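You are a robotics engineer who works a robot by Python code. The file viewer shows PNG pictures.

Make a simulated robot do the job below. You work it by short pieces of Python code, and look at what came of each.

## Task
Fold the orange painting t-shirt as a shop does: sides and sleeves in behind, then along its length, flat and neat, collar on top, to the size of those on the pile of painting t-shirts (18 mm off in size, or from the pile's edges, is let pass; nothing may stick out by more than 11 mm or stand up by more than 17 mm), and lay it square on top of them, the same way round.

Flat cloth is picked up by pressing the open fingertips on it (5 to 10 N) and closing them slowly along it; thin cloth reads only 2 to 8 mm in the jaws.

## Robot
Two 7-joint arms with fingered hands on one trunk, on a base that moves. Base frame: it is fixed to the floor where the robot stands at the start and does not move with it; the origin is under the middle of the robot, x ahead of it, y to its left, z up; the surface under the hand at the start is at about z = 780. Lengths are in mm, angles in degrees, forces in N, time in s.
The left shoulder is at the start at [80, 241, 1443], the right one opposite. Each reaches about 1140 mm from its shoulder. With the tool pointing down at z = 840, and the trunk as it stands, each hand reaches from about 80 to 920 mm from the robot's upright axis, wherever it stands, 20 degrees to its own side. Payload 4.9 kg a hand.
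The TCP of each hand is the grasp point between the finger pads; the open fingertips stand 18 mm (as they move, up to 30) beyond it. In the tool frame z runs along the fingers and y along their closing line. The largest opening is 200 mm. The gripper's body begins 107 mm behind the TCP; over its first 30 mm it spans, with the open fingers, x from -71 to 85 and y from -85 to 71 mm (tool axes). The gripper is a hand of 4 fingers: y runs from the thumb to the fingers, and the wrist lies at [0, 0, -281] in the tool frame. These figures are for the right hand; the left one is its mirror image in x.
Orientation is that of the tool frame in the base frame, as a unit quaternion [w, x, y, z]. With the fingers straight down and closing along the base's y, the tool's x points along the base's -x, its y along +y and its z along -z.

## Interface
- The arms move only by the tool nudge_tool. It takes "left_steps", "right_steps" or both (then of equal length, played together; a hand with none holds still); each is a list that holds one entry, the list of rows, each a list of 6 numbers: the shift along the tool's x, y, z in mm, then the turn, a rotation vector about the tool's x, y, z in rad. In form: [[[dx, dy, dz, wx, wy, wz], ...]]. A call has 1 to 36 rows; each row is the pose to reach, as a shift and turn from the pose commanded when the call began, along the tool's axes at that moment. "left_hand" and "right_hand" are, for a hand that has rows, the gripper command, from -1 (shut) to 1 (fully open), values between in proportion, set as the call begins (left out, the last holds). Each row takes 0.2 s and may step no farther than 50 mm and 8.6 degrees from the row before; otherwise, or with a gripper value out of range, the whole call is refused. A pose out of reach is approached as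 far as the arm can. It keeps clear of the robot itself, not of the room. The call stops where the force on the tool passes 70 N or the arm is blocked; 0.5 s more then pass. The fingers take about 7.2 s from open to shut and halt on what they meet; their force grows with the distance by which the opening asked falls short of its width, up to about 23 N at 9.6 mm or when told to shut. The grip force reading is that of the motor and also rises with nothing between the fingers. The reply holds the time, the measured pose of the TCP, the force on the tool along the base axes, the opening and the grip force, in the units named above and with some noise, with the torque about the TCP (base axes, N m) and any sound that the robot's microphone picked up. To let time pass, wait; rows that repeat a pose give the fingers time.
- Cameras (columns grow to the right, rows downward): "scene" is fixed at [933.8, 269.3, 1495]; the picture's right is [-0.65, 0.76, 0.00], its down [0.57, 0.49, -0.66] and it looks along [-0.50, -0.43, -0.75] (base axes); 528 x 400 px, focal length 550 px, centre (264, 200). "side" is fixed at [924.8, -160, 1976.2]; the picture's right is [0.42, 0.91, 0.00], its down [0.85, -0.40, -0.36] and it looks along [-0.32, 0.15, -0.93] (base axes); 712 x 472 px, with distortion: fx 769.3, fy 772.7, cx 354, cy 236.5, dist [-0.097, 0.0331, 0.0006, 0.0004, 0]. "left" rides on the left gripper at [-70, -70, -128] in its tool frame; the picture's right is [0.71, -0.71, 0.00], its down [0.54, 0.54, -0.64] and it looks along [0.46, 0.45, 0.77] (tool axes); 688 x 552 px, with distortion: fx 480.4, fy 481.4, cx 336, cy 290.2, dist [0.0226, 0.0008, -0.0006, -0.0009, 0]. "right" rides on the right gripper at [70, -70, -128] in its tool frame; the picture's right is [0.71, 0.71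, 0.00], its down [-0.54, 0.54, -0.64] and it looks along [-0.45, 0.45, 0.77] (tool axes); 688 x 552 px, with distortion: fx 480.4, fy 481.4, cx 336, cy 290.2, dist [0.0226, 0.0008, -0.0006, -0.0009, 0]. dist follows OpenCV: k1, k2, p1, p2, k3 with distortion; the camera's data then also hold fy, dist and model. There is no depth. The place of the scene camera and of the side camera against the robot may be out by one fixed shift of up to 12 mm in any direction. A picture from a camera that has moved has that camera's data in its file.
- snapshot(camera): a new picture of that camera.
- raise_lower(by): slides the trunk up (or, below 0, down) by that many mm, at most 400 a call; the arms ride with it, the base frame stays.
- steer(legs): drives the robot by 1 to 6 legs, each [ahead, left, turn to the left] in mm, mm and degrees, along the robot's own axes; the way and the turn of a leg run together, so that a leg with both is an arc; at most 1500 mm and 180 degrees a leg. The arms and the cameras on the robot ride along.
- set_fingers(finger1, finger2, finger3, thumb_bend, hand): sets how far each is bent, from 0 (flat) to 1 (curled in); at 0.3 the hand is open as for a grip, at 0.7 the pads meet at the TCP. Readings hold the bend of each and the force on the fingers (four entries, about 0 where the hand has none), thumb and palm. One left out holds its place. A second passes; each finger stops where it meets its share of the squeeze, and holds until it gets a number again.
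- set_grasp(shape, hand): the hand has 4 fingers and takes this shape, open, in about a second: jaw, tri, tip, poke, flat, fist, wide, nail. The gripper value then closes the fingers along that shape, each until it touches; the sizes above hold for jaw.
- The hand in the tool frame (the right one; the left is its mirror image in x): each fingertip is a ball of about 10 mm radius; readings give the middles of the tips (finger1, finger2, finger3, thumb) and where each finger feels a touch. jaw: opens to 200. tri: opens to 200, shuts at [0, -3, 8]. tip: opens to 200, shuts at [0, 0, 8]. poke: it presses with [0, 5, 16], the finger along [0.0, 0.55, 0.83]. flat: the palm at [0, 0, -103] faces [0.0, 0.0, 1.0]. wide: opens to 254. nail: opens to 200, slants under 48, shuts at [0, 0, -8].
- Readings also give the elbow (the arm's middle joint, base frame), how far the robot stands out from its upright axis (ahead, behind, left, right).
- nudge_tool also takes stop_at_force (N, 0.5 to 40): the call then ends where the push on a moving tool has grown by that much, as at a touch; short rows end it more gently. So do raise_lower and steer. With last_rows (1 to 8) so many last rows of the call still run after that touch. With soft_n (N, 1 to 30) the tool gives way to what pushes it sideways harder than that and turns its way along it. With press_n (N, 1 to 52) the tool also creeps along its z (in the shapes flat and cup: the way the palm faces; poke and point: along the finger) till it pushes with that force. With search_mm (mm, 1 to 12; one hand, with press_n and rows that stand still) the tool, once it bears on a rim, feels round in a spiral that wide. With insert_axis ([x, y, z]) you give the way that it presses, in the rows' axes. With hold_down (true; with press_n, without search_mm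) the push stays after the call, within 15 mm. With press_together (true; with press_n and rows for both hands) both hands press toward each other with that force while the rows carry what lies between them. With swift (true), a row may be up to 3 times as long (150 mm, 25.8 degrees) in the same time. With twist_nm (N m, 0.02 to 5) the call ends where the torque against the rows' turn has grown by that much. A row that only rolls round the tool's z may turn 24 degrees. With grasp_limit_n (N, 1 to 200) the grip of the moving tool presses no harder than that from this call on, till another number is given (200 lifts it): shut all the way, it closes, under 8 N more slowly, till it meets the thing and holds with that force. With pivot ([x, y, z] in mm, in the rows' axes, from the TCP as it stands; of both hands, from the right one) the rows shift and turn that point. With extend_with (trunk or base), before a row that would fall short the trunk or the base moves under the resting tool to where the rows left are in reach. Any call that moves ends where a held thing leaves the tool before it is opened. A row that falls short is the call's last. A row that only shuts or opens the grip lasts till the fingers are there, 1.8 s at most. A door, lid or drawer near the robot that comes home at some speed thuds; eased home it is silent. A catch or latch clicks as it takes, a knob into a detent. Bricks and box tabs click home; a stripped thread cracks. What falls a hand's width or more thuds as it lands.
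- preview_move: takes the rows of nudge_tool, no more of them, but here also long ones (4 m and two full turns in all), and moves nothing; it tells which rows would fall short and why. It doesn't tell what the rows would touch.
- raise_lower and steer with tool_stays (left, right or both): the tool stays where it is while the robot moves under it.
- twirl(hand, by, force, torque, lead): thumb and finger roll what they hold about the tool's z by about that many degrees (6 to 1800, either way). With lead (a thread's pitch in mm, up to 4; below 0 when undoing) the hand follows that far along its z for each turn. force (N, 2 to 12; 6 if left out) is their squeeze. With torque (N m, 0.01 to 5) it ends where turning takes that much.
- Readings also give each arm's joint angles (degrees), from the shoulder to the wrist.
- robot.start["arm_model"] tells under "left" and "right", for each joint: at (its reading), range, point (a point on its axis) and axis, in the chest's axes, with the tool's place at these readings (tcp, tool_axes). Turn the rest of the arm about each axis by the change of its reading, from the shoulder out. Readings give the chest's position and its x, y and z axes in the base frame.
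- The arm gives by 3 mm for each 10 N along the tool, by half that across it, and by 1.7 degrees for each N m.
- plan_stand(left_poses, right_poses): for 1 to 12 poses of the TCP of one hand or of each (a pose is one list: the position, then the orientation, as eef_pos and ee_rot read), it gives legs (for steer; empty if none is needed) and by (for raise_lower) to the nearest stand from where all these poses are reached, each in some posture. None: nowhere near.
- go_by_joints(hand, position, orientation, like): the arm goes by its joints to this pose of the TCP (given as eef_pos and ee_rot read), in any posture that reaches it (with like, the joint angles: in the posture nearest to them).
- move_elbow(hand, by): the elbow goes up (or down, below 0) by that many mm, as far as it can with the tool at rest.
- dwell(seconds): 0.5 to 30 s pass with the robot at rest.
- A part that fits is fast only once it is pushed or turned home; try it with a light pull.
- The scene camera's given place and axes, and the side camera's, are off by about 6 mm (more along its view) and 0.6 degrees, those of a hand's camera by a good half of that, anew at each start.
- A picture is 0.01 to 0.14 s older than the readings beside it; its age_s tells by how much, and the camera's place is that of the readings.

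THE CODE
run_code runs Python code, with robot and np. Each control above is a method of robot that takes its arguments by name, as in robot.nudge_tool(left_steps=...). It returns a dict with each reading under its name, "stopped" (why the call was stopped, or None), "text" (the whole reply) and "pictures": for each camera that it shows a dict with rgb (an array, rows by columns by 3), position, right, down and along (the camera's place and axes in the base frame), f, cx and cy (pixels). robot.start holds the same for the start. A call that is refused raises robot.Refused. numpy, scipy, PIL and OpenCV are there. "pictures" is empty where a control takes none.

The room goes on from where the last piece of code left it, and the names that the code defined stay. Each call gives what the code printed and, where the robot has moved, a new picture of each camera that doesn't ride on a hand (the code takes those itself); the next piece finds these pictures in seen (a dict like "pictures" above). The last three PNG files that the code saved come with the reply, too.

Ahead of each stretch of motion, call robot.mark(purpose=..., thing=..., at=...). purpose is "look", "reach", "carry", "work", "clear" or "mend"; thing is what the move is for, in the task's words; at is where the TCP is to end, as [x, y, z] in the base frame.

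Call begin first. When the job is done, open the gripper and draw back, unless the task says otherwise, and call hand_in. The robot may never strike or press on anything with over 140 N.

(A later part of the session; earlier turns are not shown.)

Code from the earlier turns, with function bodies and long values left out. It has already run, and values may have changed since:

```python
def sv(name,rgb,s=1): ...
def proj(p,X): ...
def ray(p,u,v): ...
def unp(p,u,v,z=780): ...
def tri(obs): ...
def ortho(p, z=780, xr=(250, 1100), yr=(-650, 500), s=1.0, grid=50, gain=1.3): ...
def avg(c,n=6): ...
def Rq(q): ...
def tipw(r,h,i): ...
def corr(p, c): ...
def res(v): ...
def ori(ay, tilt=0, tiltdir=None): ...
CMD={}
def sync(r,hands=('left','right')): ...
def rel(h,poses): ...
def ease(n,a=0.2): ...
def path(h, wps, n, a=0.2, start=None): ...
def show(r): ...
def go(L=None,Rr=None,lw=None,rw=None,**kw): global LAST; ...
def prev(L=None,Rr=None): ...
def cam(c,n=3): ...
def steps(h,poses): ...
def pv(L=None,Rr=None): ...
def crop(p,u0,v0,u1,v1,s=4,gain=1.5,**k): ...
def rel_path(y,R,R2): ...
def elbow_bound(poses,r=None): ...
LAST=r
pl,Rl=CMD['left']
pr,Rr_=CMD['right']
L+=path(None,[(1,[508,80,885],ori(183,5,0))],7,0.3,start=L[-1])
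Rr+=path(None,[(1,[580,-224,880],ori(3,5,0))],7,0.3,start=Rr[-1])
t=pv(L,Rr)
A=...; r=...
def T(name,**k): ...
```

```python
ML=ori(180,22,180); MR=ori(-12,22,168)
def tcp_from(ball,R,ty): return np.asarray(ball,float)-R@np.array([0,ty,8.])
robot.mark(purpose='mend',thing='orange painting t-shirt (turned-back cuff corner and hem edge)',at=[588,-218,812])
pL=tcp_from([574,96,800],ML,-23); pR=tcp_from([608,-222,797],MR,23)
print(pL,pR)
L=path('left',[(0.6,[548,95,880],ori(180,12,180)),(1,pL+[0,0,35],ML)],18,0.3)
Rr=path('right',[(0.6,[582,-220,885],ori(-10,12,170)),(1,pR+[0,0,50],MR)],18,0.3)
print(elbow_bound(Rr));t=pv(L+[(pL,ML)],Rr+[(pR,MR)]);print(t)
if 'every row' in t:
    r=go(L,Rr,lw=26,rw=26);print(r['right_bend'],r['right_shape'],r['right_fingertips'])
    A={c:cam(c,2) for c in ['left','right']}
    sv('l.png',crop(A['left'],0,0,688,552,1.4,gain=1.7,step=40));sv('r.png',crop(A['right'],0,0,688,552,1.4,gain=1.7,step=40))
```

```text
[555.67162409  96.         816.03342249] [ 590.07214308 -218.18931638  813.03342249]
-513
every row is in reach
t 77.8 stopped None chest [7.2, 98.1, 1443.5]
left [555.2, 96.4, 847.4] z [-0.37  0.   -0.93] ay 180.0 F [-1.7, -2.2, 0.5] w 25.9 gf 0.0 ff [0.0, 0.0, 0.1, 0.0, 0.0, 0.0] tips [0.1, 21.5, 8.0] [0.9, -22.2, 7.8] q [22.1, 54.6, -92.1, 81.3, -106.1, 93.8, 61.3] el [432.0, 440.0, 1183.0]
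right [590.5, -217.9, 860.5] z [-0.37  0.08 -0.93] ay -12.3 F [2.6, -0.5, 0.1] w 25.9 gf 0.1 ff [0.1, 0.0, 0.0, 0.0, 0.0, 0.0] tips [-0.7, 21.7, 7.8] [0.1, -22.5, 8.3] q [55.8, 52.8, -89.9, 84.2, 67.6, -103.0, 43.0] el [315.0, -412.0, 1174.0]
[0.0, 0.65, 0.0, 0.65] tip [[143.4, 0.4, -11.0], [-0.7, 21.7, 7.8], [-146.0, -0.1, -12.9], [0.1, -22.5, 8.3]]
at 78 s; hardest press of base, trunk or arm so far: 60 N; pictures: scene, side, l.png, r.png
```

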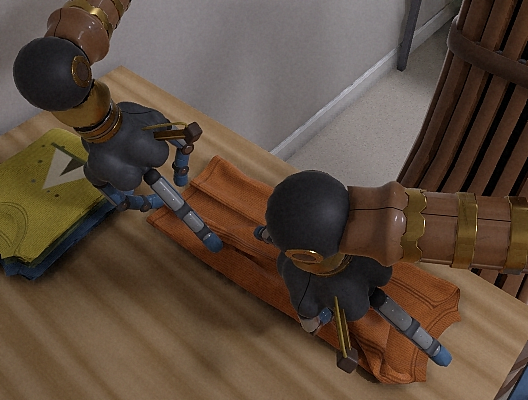

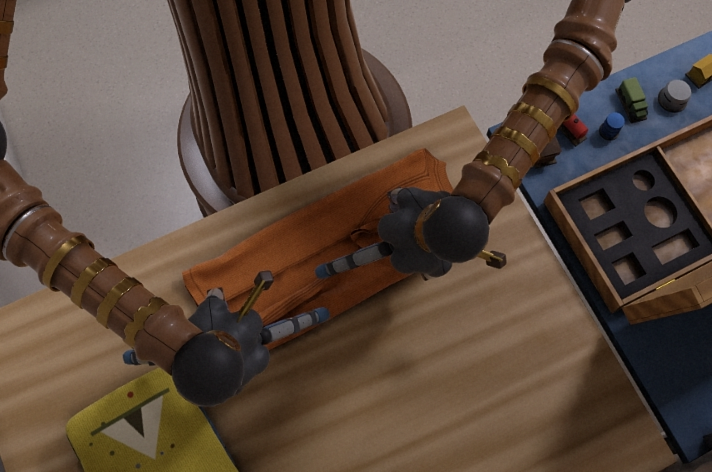

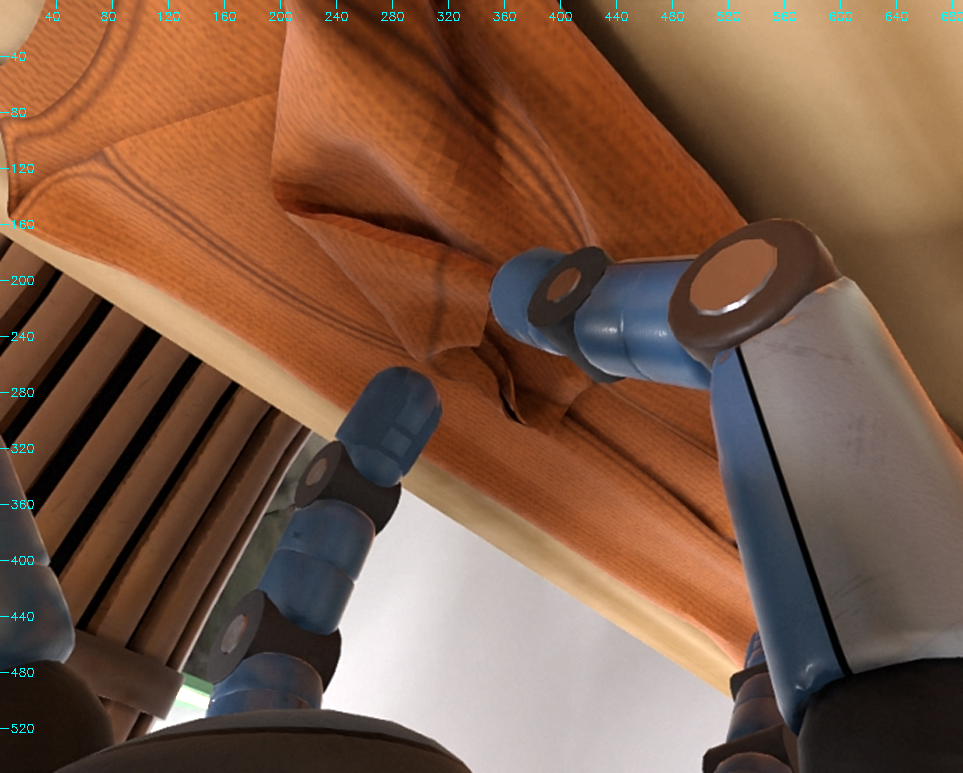

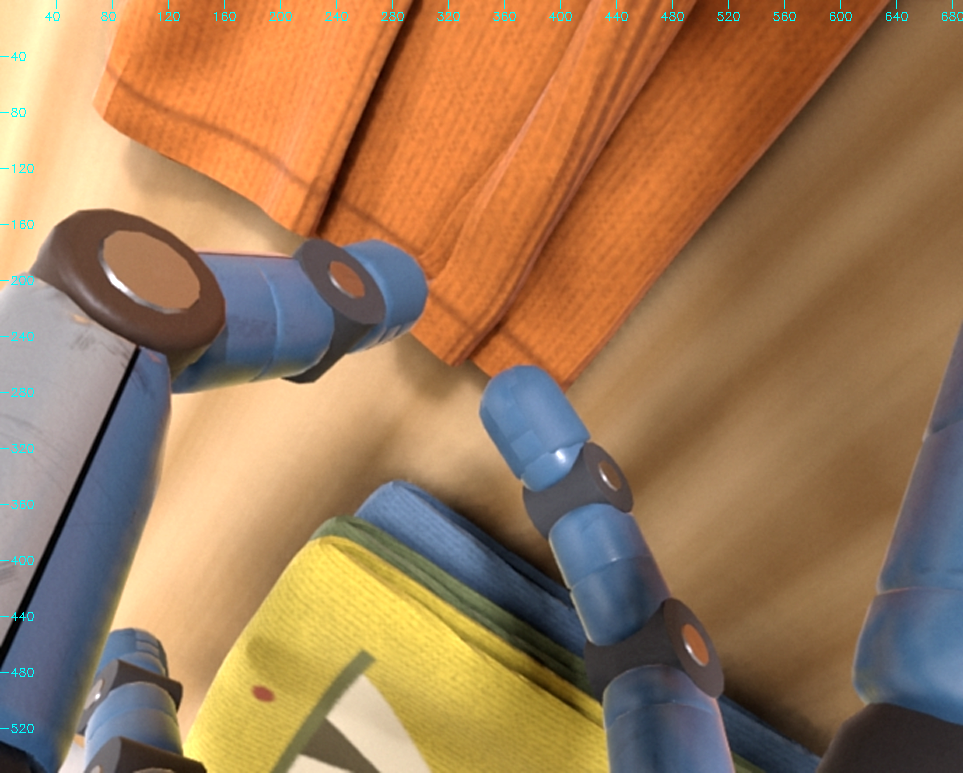

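```python
def syncp(r=None):
    r=r or LAST
    for h in ('left','right'): CMD[h]=(np.array(r[h+'_eef_pos'],float),CMD[h][1])
syncp()
MR=ori(-16,22,164)
pL=tcp_from([573,99,799],ML,-22); pR=tcp_from([606,-224,797],MR,22)
pL2=tcp_from([552,101,801],ML,-22); pR2=tcp_from([589,-221,798],MR,22)
L=path('left',[(1,pL,ML)],6,0.4);L+=path(None,[(1,pL2,ML)],6,0.3,start=L[-1])
Rr=path('right',[(1,pR,MR)],6,0.4);Rr+=path(None,[(1,pR2,MR)],6,0.3,start=Rr[-1])
r=go(L,Rr);print([l for l in r['text'].split('\n') if 'touch' in l])
A={c:cam(c,2) for c in ['left','right','scene']}
sv('l.png',crop(A['left'],140,40,540,400,2.5,gain=1.7,step=40));sv('r.png',crop(A['right'],160,40,560,400,2.5,gain=1.7,step=40));sv('a.png',crop(A['scene'],110,130,490,400,3,gain=1.8))
```

```text
t 80.5 stopped None chest [6.7, 98.3, 1443.4]
left [534.9, 100.8, 816.6] z [-0.37  0.   -0.93] ay 179.9 F [0.4, -0.8, -1.4] w 25.9 gf 0.0 ff [0.1, 0.0, 0.0, 0.1, 0.1, 0.0] tips [0.1, 21.5, 8.0] [0.9, -22.2, 7.8] q [23.7, 52.4, -94.9, 81.9, -108.1, 91.5, 61.5] el [419.0, 445.0, 1168.0]
right [572.7, -216.3, 813.4] z [-0.36  0.1  -0.93] ay -15.9 F [2.9, -0.7, -0.1] w 25.9 gf 0.2 ff [0.0, 0.0, 0.0, 0.1, 0.0, 0.0] tips [-0.7, 21.7, 7.8] [0.1, -22.5, 8.3] q [58.2, 49.3, -92.3, 82.6, 64.7, -99.2, 44.1] el [294.0, -406.0, 1151.0]
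[]
at 81 s; hardest press of base, trunk or arm so far: 60 N; pictures: scene, side, l.png, r.png, a.png
```

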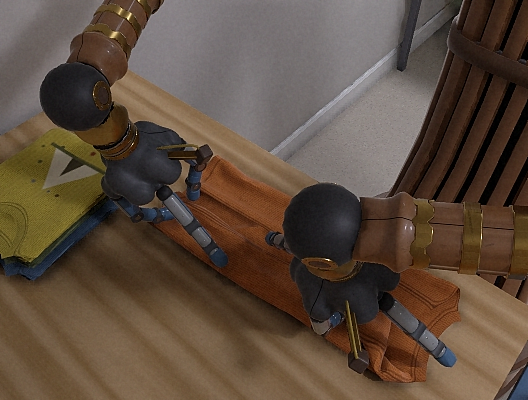

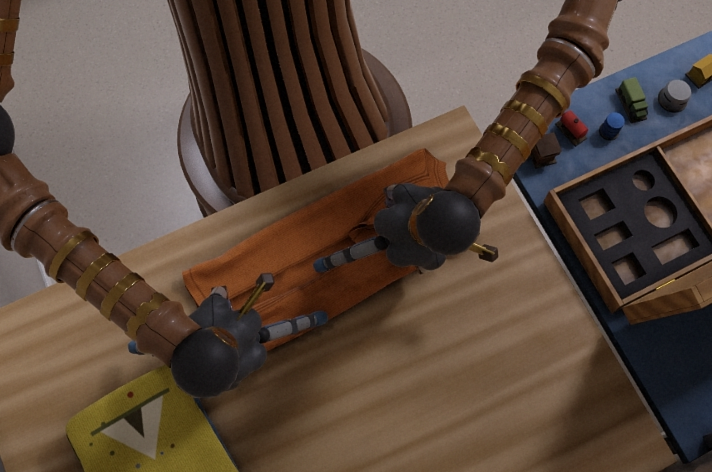

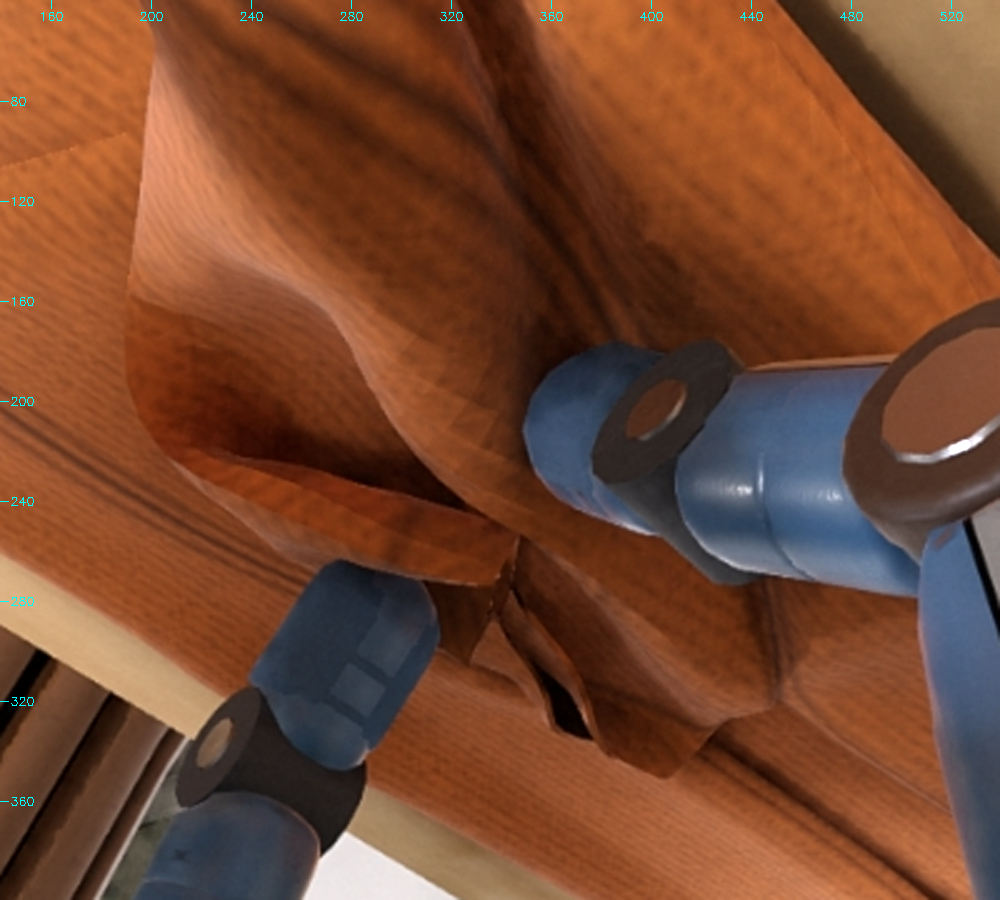

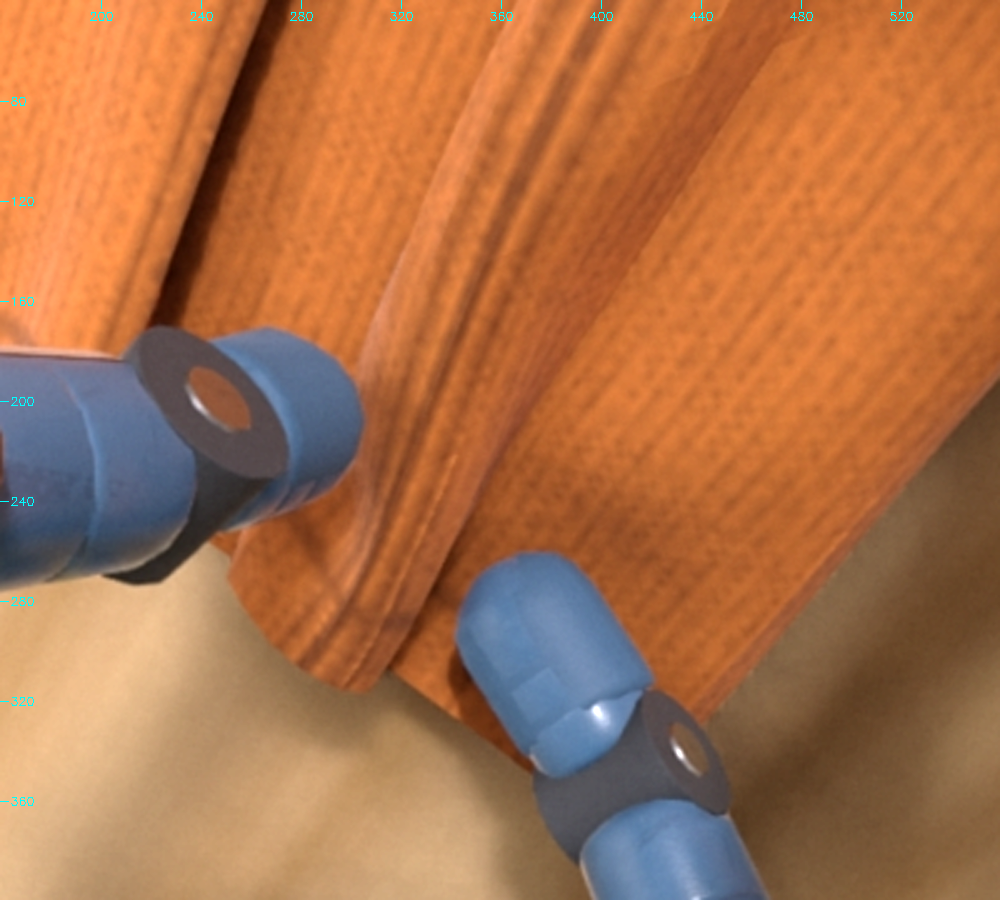

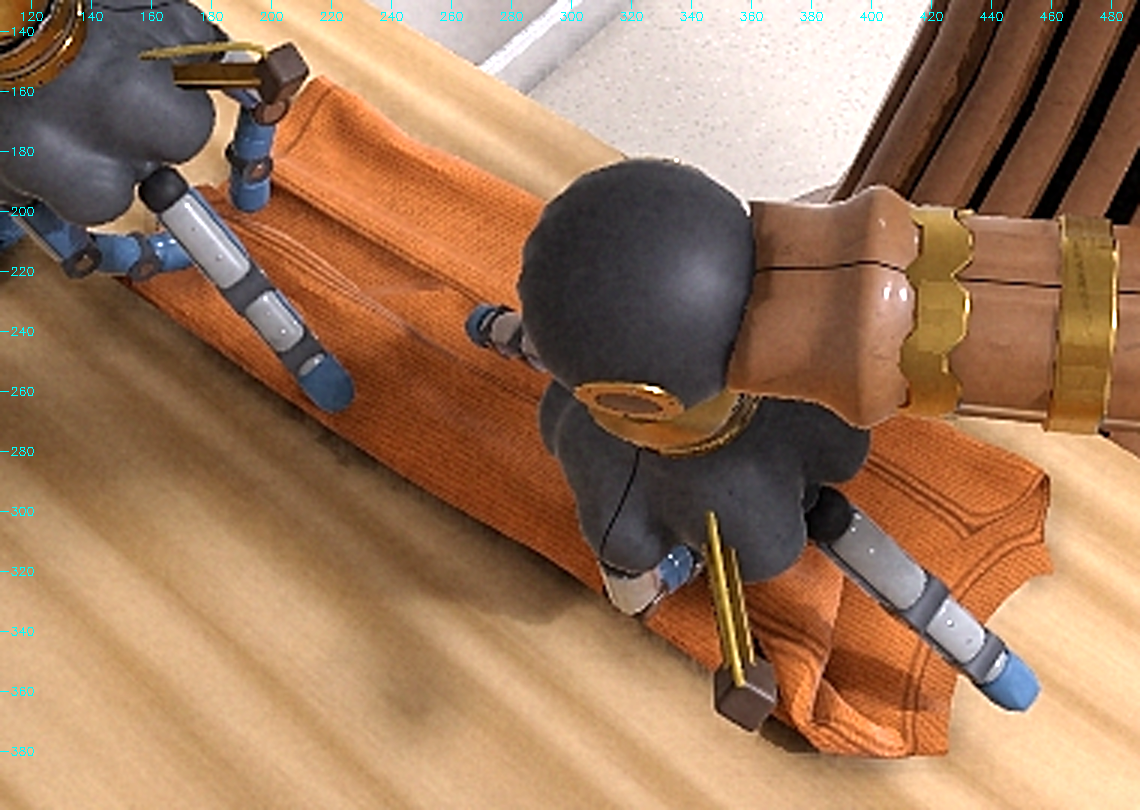

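```python
for z in (802,808,814,820): print(z,'C',np.round(unp(A['left'],346,255,z)),'edge',np.round(unp(A['left'],300,240,z)),'crease',np.round(unp(A['left'],210,222,z)),'wave',np.round(unp(A['left'],320,232,z)))
for z in (796,802,808,814): print(z,'seam',np.round(unp(A['right'],335,225,z)),'outer',np.round(unp(A['right'],350,240,z)),'corner',np.round(unp(A['right'],302,316,z)))
print('fold',unp(A['right'],442,330,789),unp(A['right'],540,215,789))
A['side']=cam('side',3)
sv('a.png',crop(A['scene'],130,170,260,260,8,gain=1.8,step=10));sv('o.png',ortho(A['side'],792,(350,750),(-300,320),2,50,gain=1.7))
```

```text
802 C [530.  96. 802.] edge [521. 111. 802.] crease [496. 136. 802.] wave [531. 110. 802.]
808 C [537. 100. 808.] edge [528. 114. 808.] crease [505. 138. 808.] wave [538. 113. 808.]
814 C [544. 104. 814.] edge [535. 117. 814.] crease [513. 140. 814.] wave [544. 116. 814.]
820 C [550. 109. 820.] edge [542. 121. 820.] crease [522. 142. 820.] wave [551. 120. 820.]
796 seam [ 567. -208.  796.] outer [ 575. -210.  796.] corner [ 576. -248.  796.]
802 seam [ 568. -206.  802.] outer [ 575. -207.  802.] corner [ 576. -244.  802.]
808 seam [ 568. -203.  808.] outer [ 575. -205.  808.] corner [ 576. -240.  808.]
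814 seam [ 569. -201.  814.] outer [ 575. -202.  814.] corner [ 576. -236.  814.]
fold [ 622.62245645 -221.5970918   789.        ] [ 621.4662793  -167.53953975  789.        ]
at 81 s; hardest press of base, trunk or arm so far: 60 N; pictures: a.png, o.png
```

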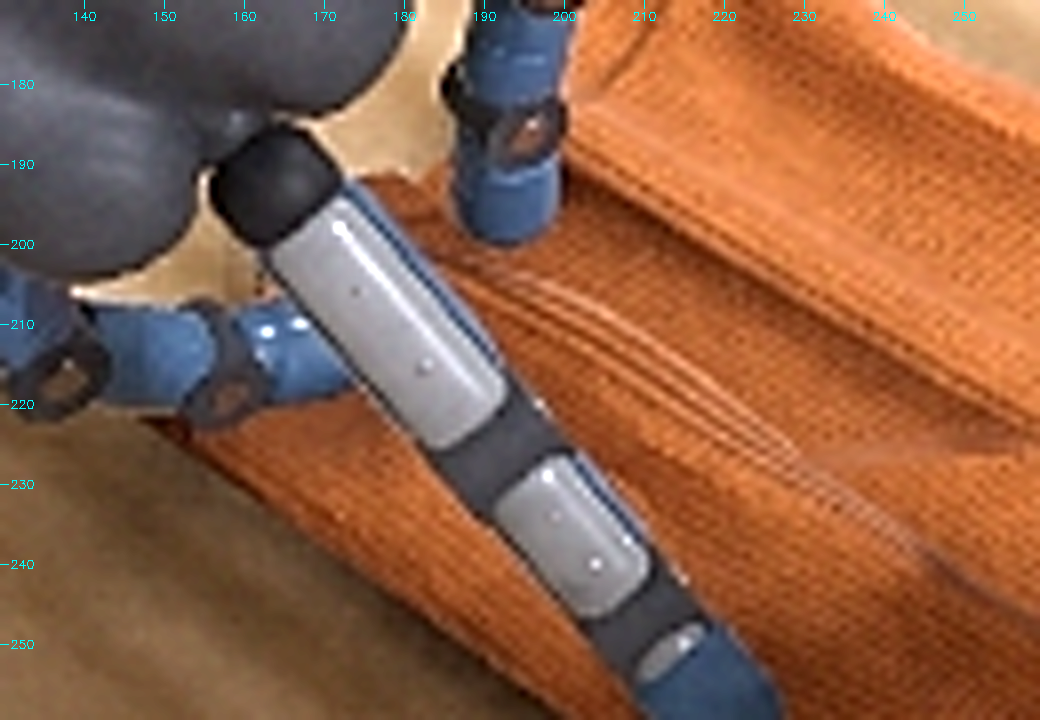

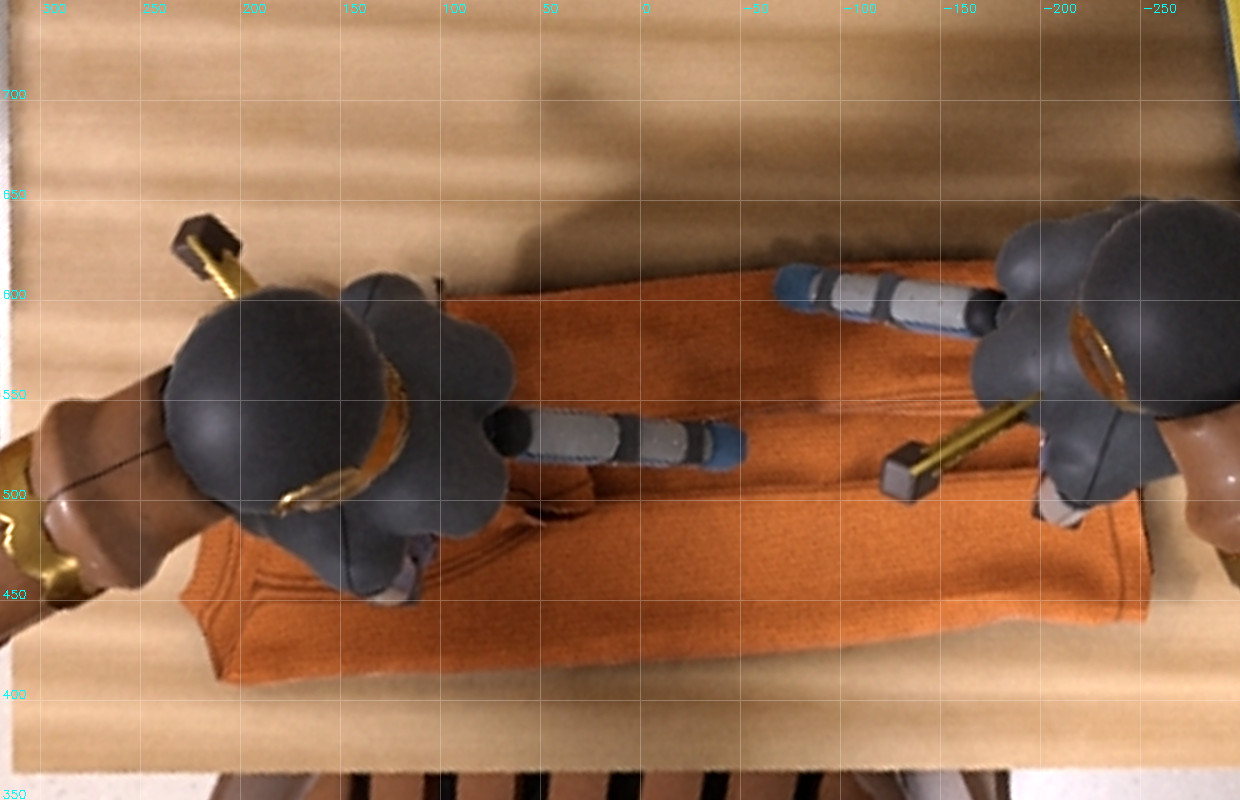

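```python
pL3=tcp_from([545,104,806],ML,-22); pL4=tcp_from([530,108,811],ML,-22)
MR2=ori(-12,12,168)
pR3=tcp_from([568,-219,800],MR,22); pR4=tcp_from([535,-219,803],MR2,22)
L=path('left',[(0.4,pL3,ML),(1,pL4,ML)],10,0.3)
Rr=path('right',[(0.4,pR3,MR),(1,pR4,MR2)],10,0.3)
print(elbow_bound(Rr))
r=go(L,Rr);print([l for l in r['text'].split('\n') if 'touch' in l])
A={c:cam(c,2) for c in ['left','right','scene']}
sv('l.png',crop(A['left'],140,40,540,400,2.5,gain=1.7,step=40));sv('r.png',crop(A['right'],160,40,660,440,2,gain=1.7,step=40));sv('a.png',crop(A['scene'],110,130,490,400,3,gain=1.8))
```

```text
-491
t 82.9 stopped None chest [6.0, 98.3, 1443.2]
left [512.6, 107.8, 826.4] z [-0.37  0.   -0.93] ay 179.9 F [0.6, -1.4, -0.7] w 25.9 gf 0.1 ff [0.0, 0.1, 0.0, 0.0, 0.0, 0.0] tips [0.1, 21.5, 8.0] [0.9, -22.2, 7.8] q [26.9, 51.5, -96.0, 87.3, -109.2, 93.1, 64.0] el [408.0, 462.0, 1162.0]
right [515.6, -214.5, 815.3] z [-0.21  0.04 -0.98] ay -11.9 F [3.9, -0.5, 0.3] w 25.9 gf 0.0 ff [0.0, 0.0, 0.1, 0.0, 0.0, 0.0] tips [-0.7, 21.7, 7.8] [0.1, -22.5, 8.3] q [72.7, 47.7, -103.7, 101.8, 54.6, -96.3, 47.5] el [216.1, -438.0, 1135.0]
[]
at 83 s; hardest press of base, trunk or arm so far: 60 N; pictures: scene, side, l.png, r.png, a.png
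```

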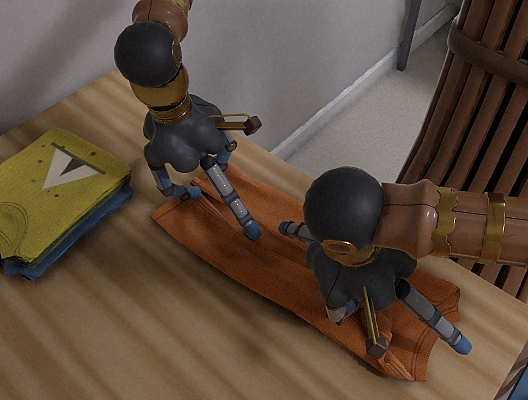

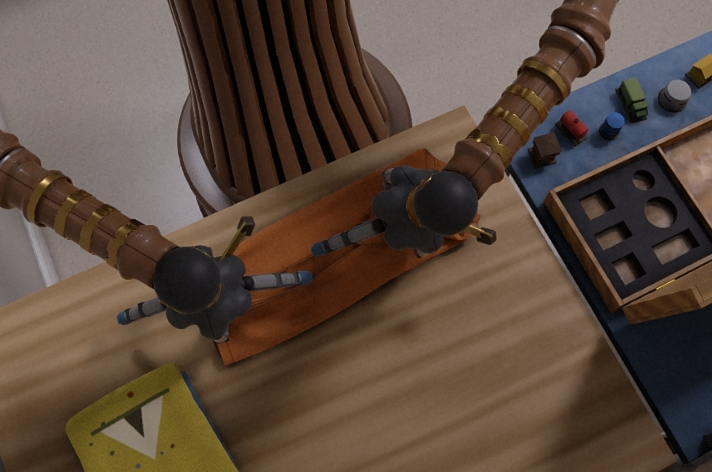

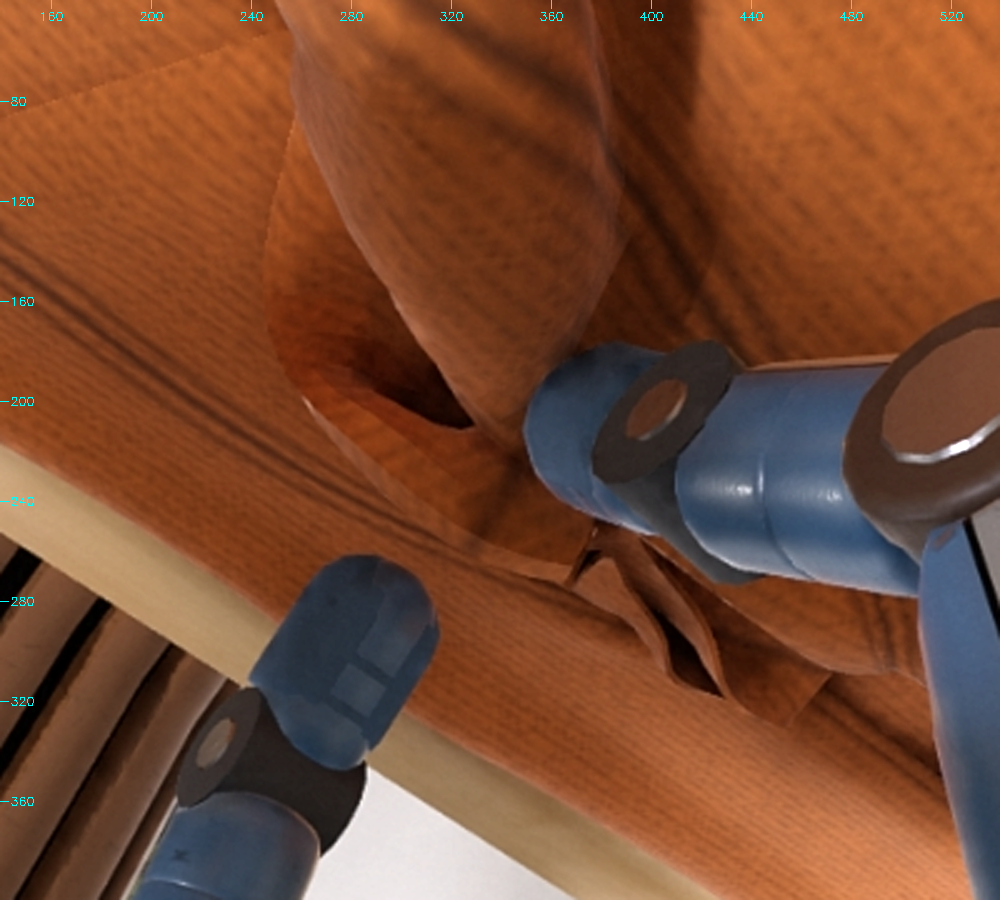

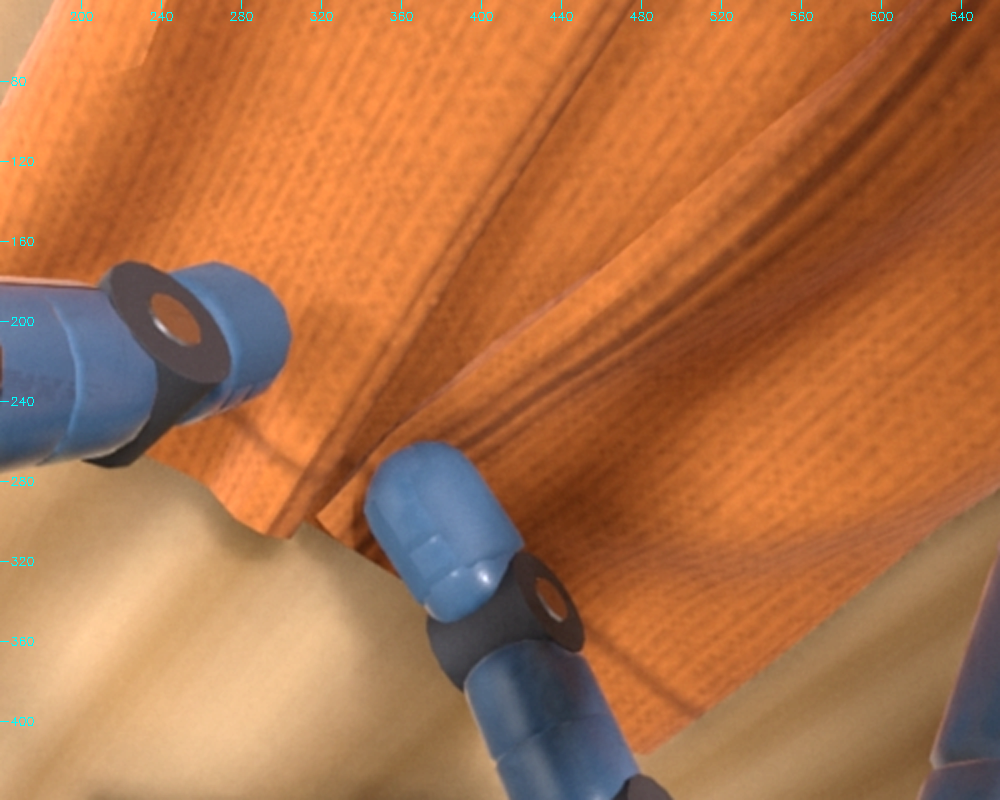

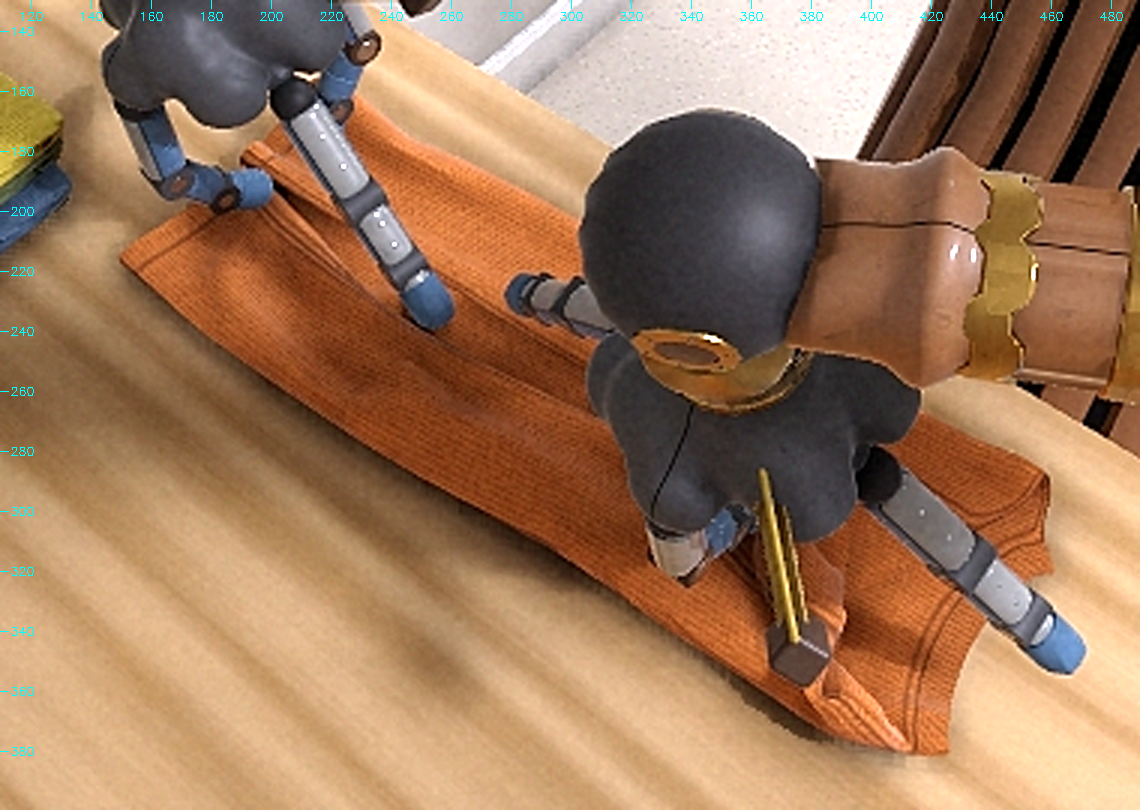

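```python
pl,Rl=CMD['left'];pr,Rr_=CMD['right']
L=path('left',[(0.4,pl+[4,0,14],ML),(1,[505,110,858],ori(180,5,180))],8,0.3)
Rr=path('right',[(0.4,pr+[0,0,25],MR2),(1,[520,-222,885],ori(-12,4,168))],8,0.3)
print(elbow_bound(Rr))
r=go(L,Rr)
A={c:cam(c,3) for c in ['left','right','scene','side']}
sv('l.png',crop(A['left'],100,0,600,360,2.5,gain=1.7,step=40));sv('a.png',crop(A['scene'],110,130,490,400,3,gain=1.8));sv('o.png',ortho(A['side'],795,(350,750),(-300,320),2,50,gain=1.7))
```

```text
-521
t 85.1 stopped None chest [5.7, 98.4, 1442.8]
left [504.7, 109.5, 858.5] z [-0.08 -0.   -1.  ] ay -179.9 F [-0.1, -1.5, -1.3] w 25.9 gf 0.1 ff [0.1, 0.0, 0.0, 0.1, 0.1, 0.0] tips [0.1, 21.5, 8.0] [0.9, -22.2, 7.8] q [33.8, 53.4, -102.8, 106.0, -124.0, 90.6, 76.6] el [396.0, 504.0, 1169.0]
right [520.4, -222.3, 884.3] z [-0.07  0.01 -1.  ] ay -12.0 F [0.1, 0.0, -1.5] w 25.9 gf 0.2 ff [0.1, 0.1, 0.1, 0.1, 0.0, 0.0] tips [-0.7, 21.7, 7.8] [0.1, -22.5, 8.3] q [77.1, 50.7, -102.9, 114.0, 52.1, -98.2, 51.9] el [196.0, -463.0, 1152.0]
at 85 s; hardest press of base, trunk or arm so far: 60 N; pictures: scene, side, l.png, a.png, o.png
```

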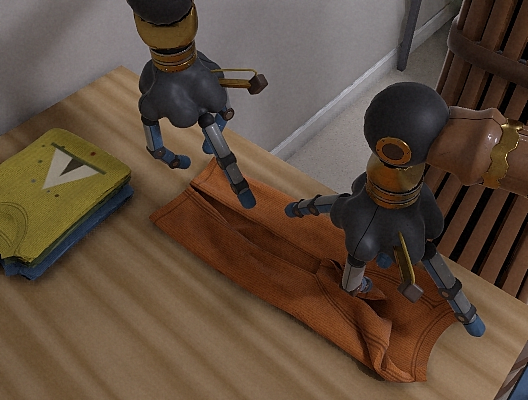

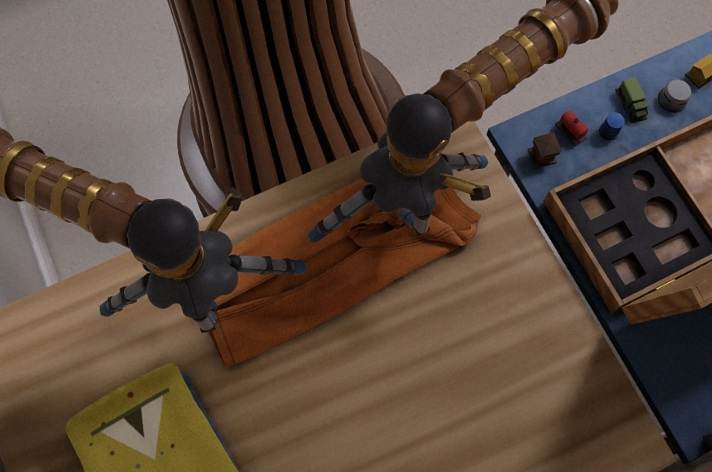

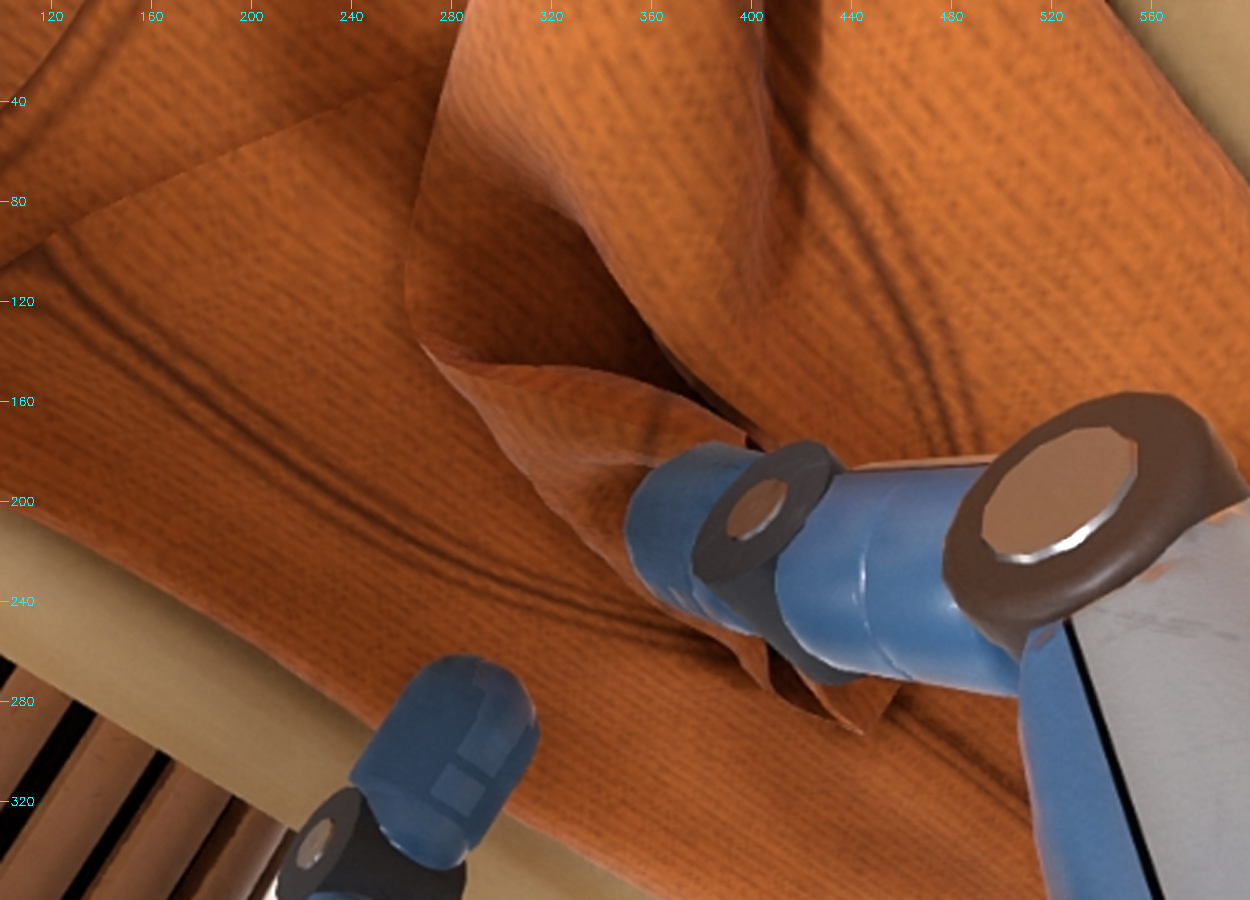

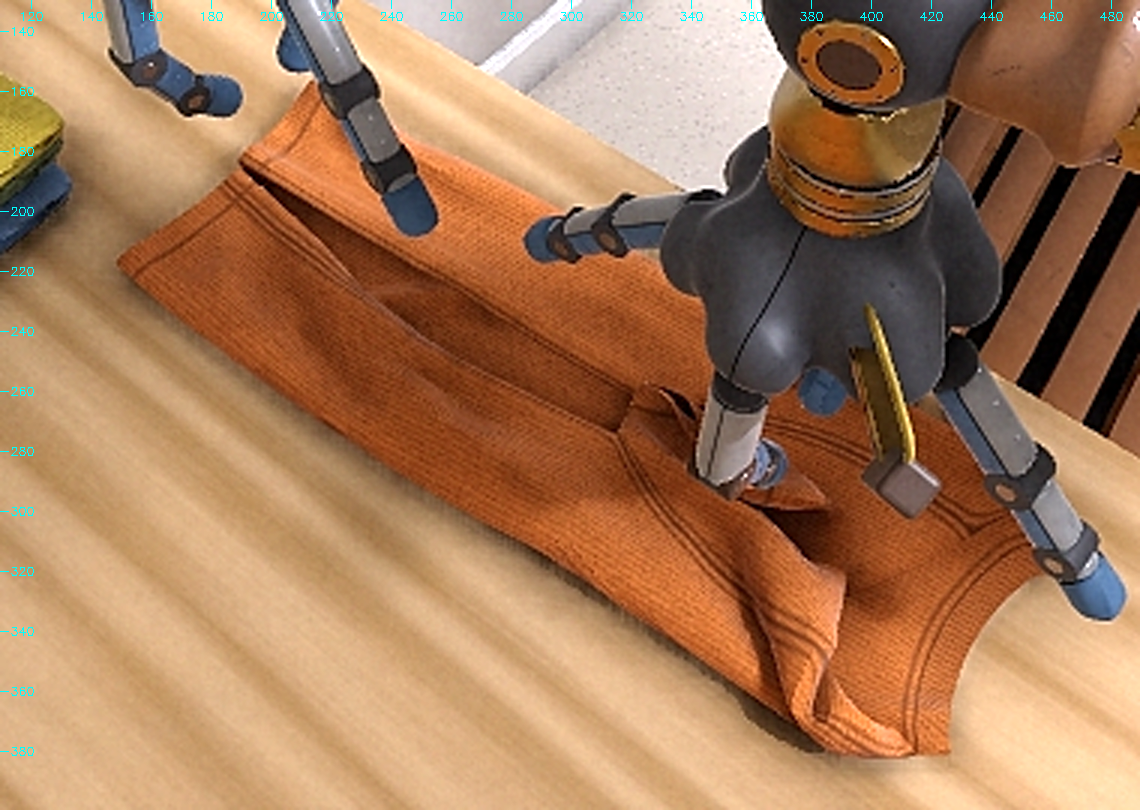

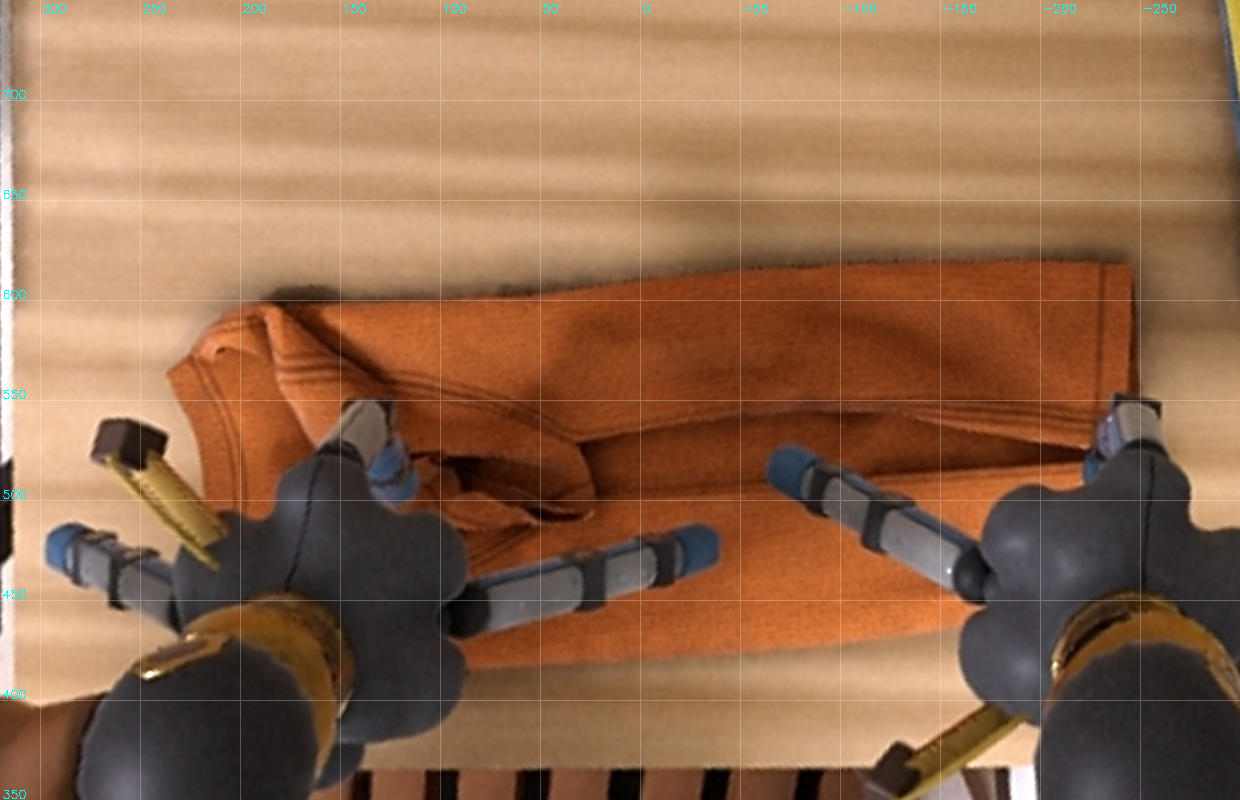

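```python
sv('c.png',np.hstack([crop(A['scene'],300,250,440,395,5,gain=1.7),crop(A['side'],340,170,490,315,5,gain=1.8)]))
for z in (802,806,810,814): print(z,np.round(unp(A['left'],399,176,z)),np.round(unp(A['left'],269,137,z)),np.round(unp(A['left'],360,183,z)))
T('crease',left=(269,137),scene=(385,297))
T('wave edge',left=(280,38),scene=(391,321))
```

```text
802 [525.  97. 802.] [499. 145. 802.] [511. 105. 802.]
806 [526.  99. 806.] [501. 145. 806.] [513. 107. 806.]
810 [528. 101. 810.] [503. 146. 810.] [514. 109. 810.]
814 [529. 102. 814.] [505. 147. 814.] [516. 110. 814.]
crease [494.6 137.5 795.2] [[9.4, 11.0], [3.0, 2.7]]
wave edge [535.  164.6 819.5] [[4.9, 3.2], [1.2, 0.5]]
at 85 s; hardest press of base, trunk or arm so far: 60 N; pictures: c.png
```

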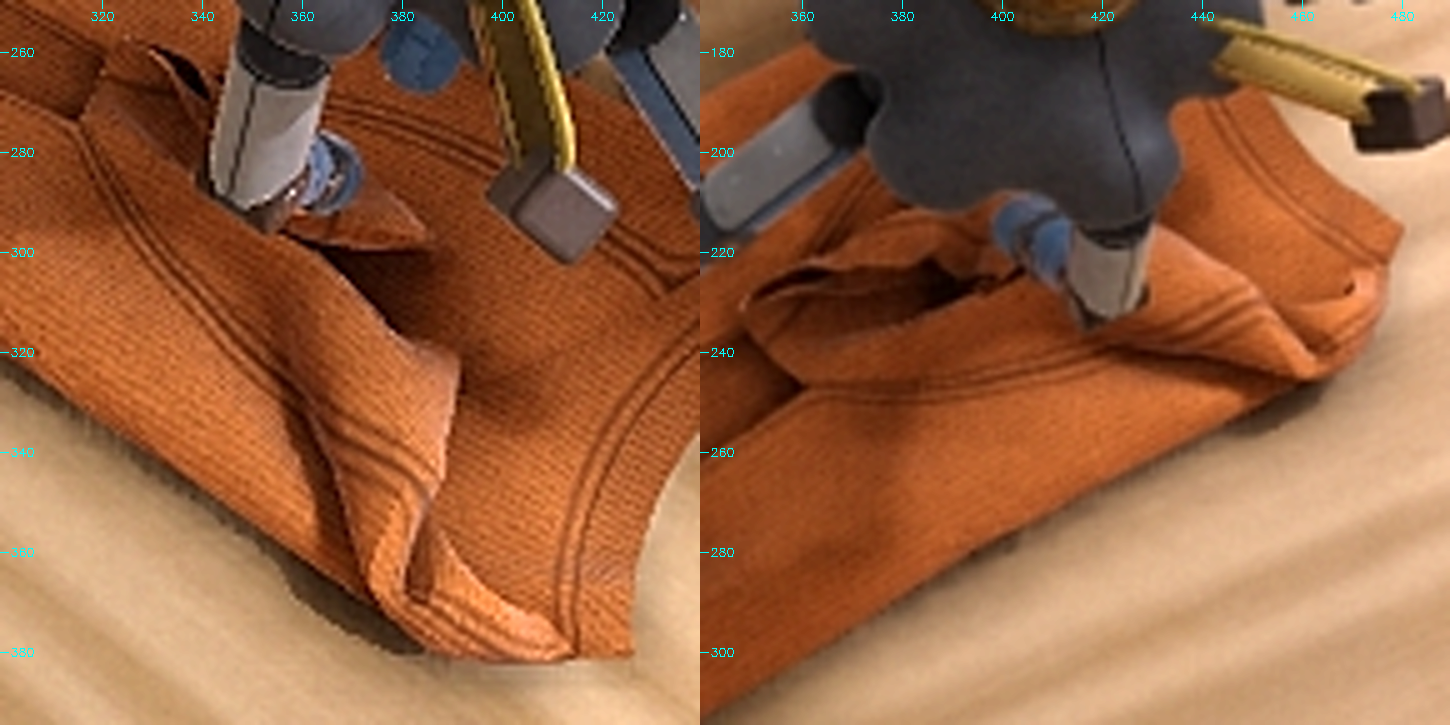

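```python
SL=ori(180,13,0)
robot.mark(purpose='mend',thing='orange painting t-shirt (turned-back cuff corner)',at=[470,120,822])
b=lambda p: tcp_from(p,SL,40)
L=path('left',[(0.6,b([512,104,838]),SL),(1,b([511,103,810]),SL)],9,0.3)
L+=path(None,[(0.5,b([472,110,808]),SL),(1,b([432,118,807]),SL)],13,0.2,start=L[-1])
t=pv(L,None);print(t,steps('left',L))
if 'every row' in t:
    r=go(L,None,lw=60)
    A={c:cam(c,2) for c in ['left','scene','side']}
    sv('l.png',crop(A['left'],0,0,688,480,1.8,gain=1.7,step=40));sv('a.png',crop(A['scene'],110,130,490,400,3,gain=1.8));sv('o.png',ortho(A['side'],795,(350,750),(-300,320),2,50,gain=1.7))
```

```text
every row is in reach (13.1, 4.2)
t 89.7 stopped None chest [5.2, 98.4, 1444.0]
left [469.1, 117.5, 824.3] z [ 0.22  0.   -0.97] ay -179.9 F [-0.9, -1.6, -0.9] w 60.5 gf 0.0 ff [0.0, 0.0, 0.0, 0.1, 0.1, 0.0] tips [-0.7, 39.7, 7.5] [-1.0, -39.9, 7.9] q [39.7, 51.1, -118.1, 116.7, -149.7, 87.2, 88.9] el [362.0, 528.0, 1148.0]
right [520.2, -222.3, 884.3] z [-0.07  0.01 -1.  ] ay -12.0 F [0.0, -0.2, -1.3] w 25.9 gf 0.0 ff [0.0, 0.1, 0.0, 0.1, 0.0, 0.1] tips [-0.7, 21.7, 7.8] [0.1, -22.5, 8.3] q [77.1, 50.6, -103.0, 113.9, 52.0, -98.1, 51.8] el [196.0, -463.0, 1153.0]
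at 90 s; hardest press of base, trunk or arm so far: 60 N; pictures: scene, side, l.png, a.png, o.png
```

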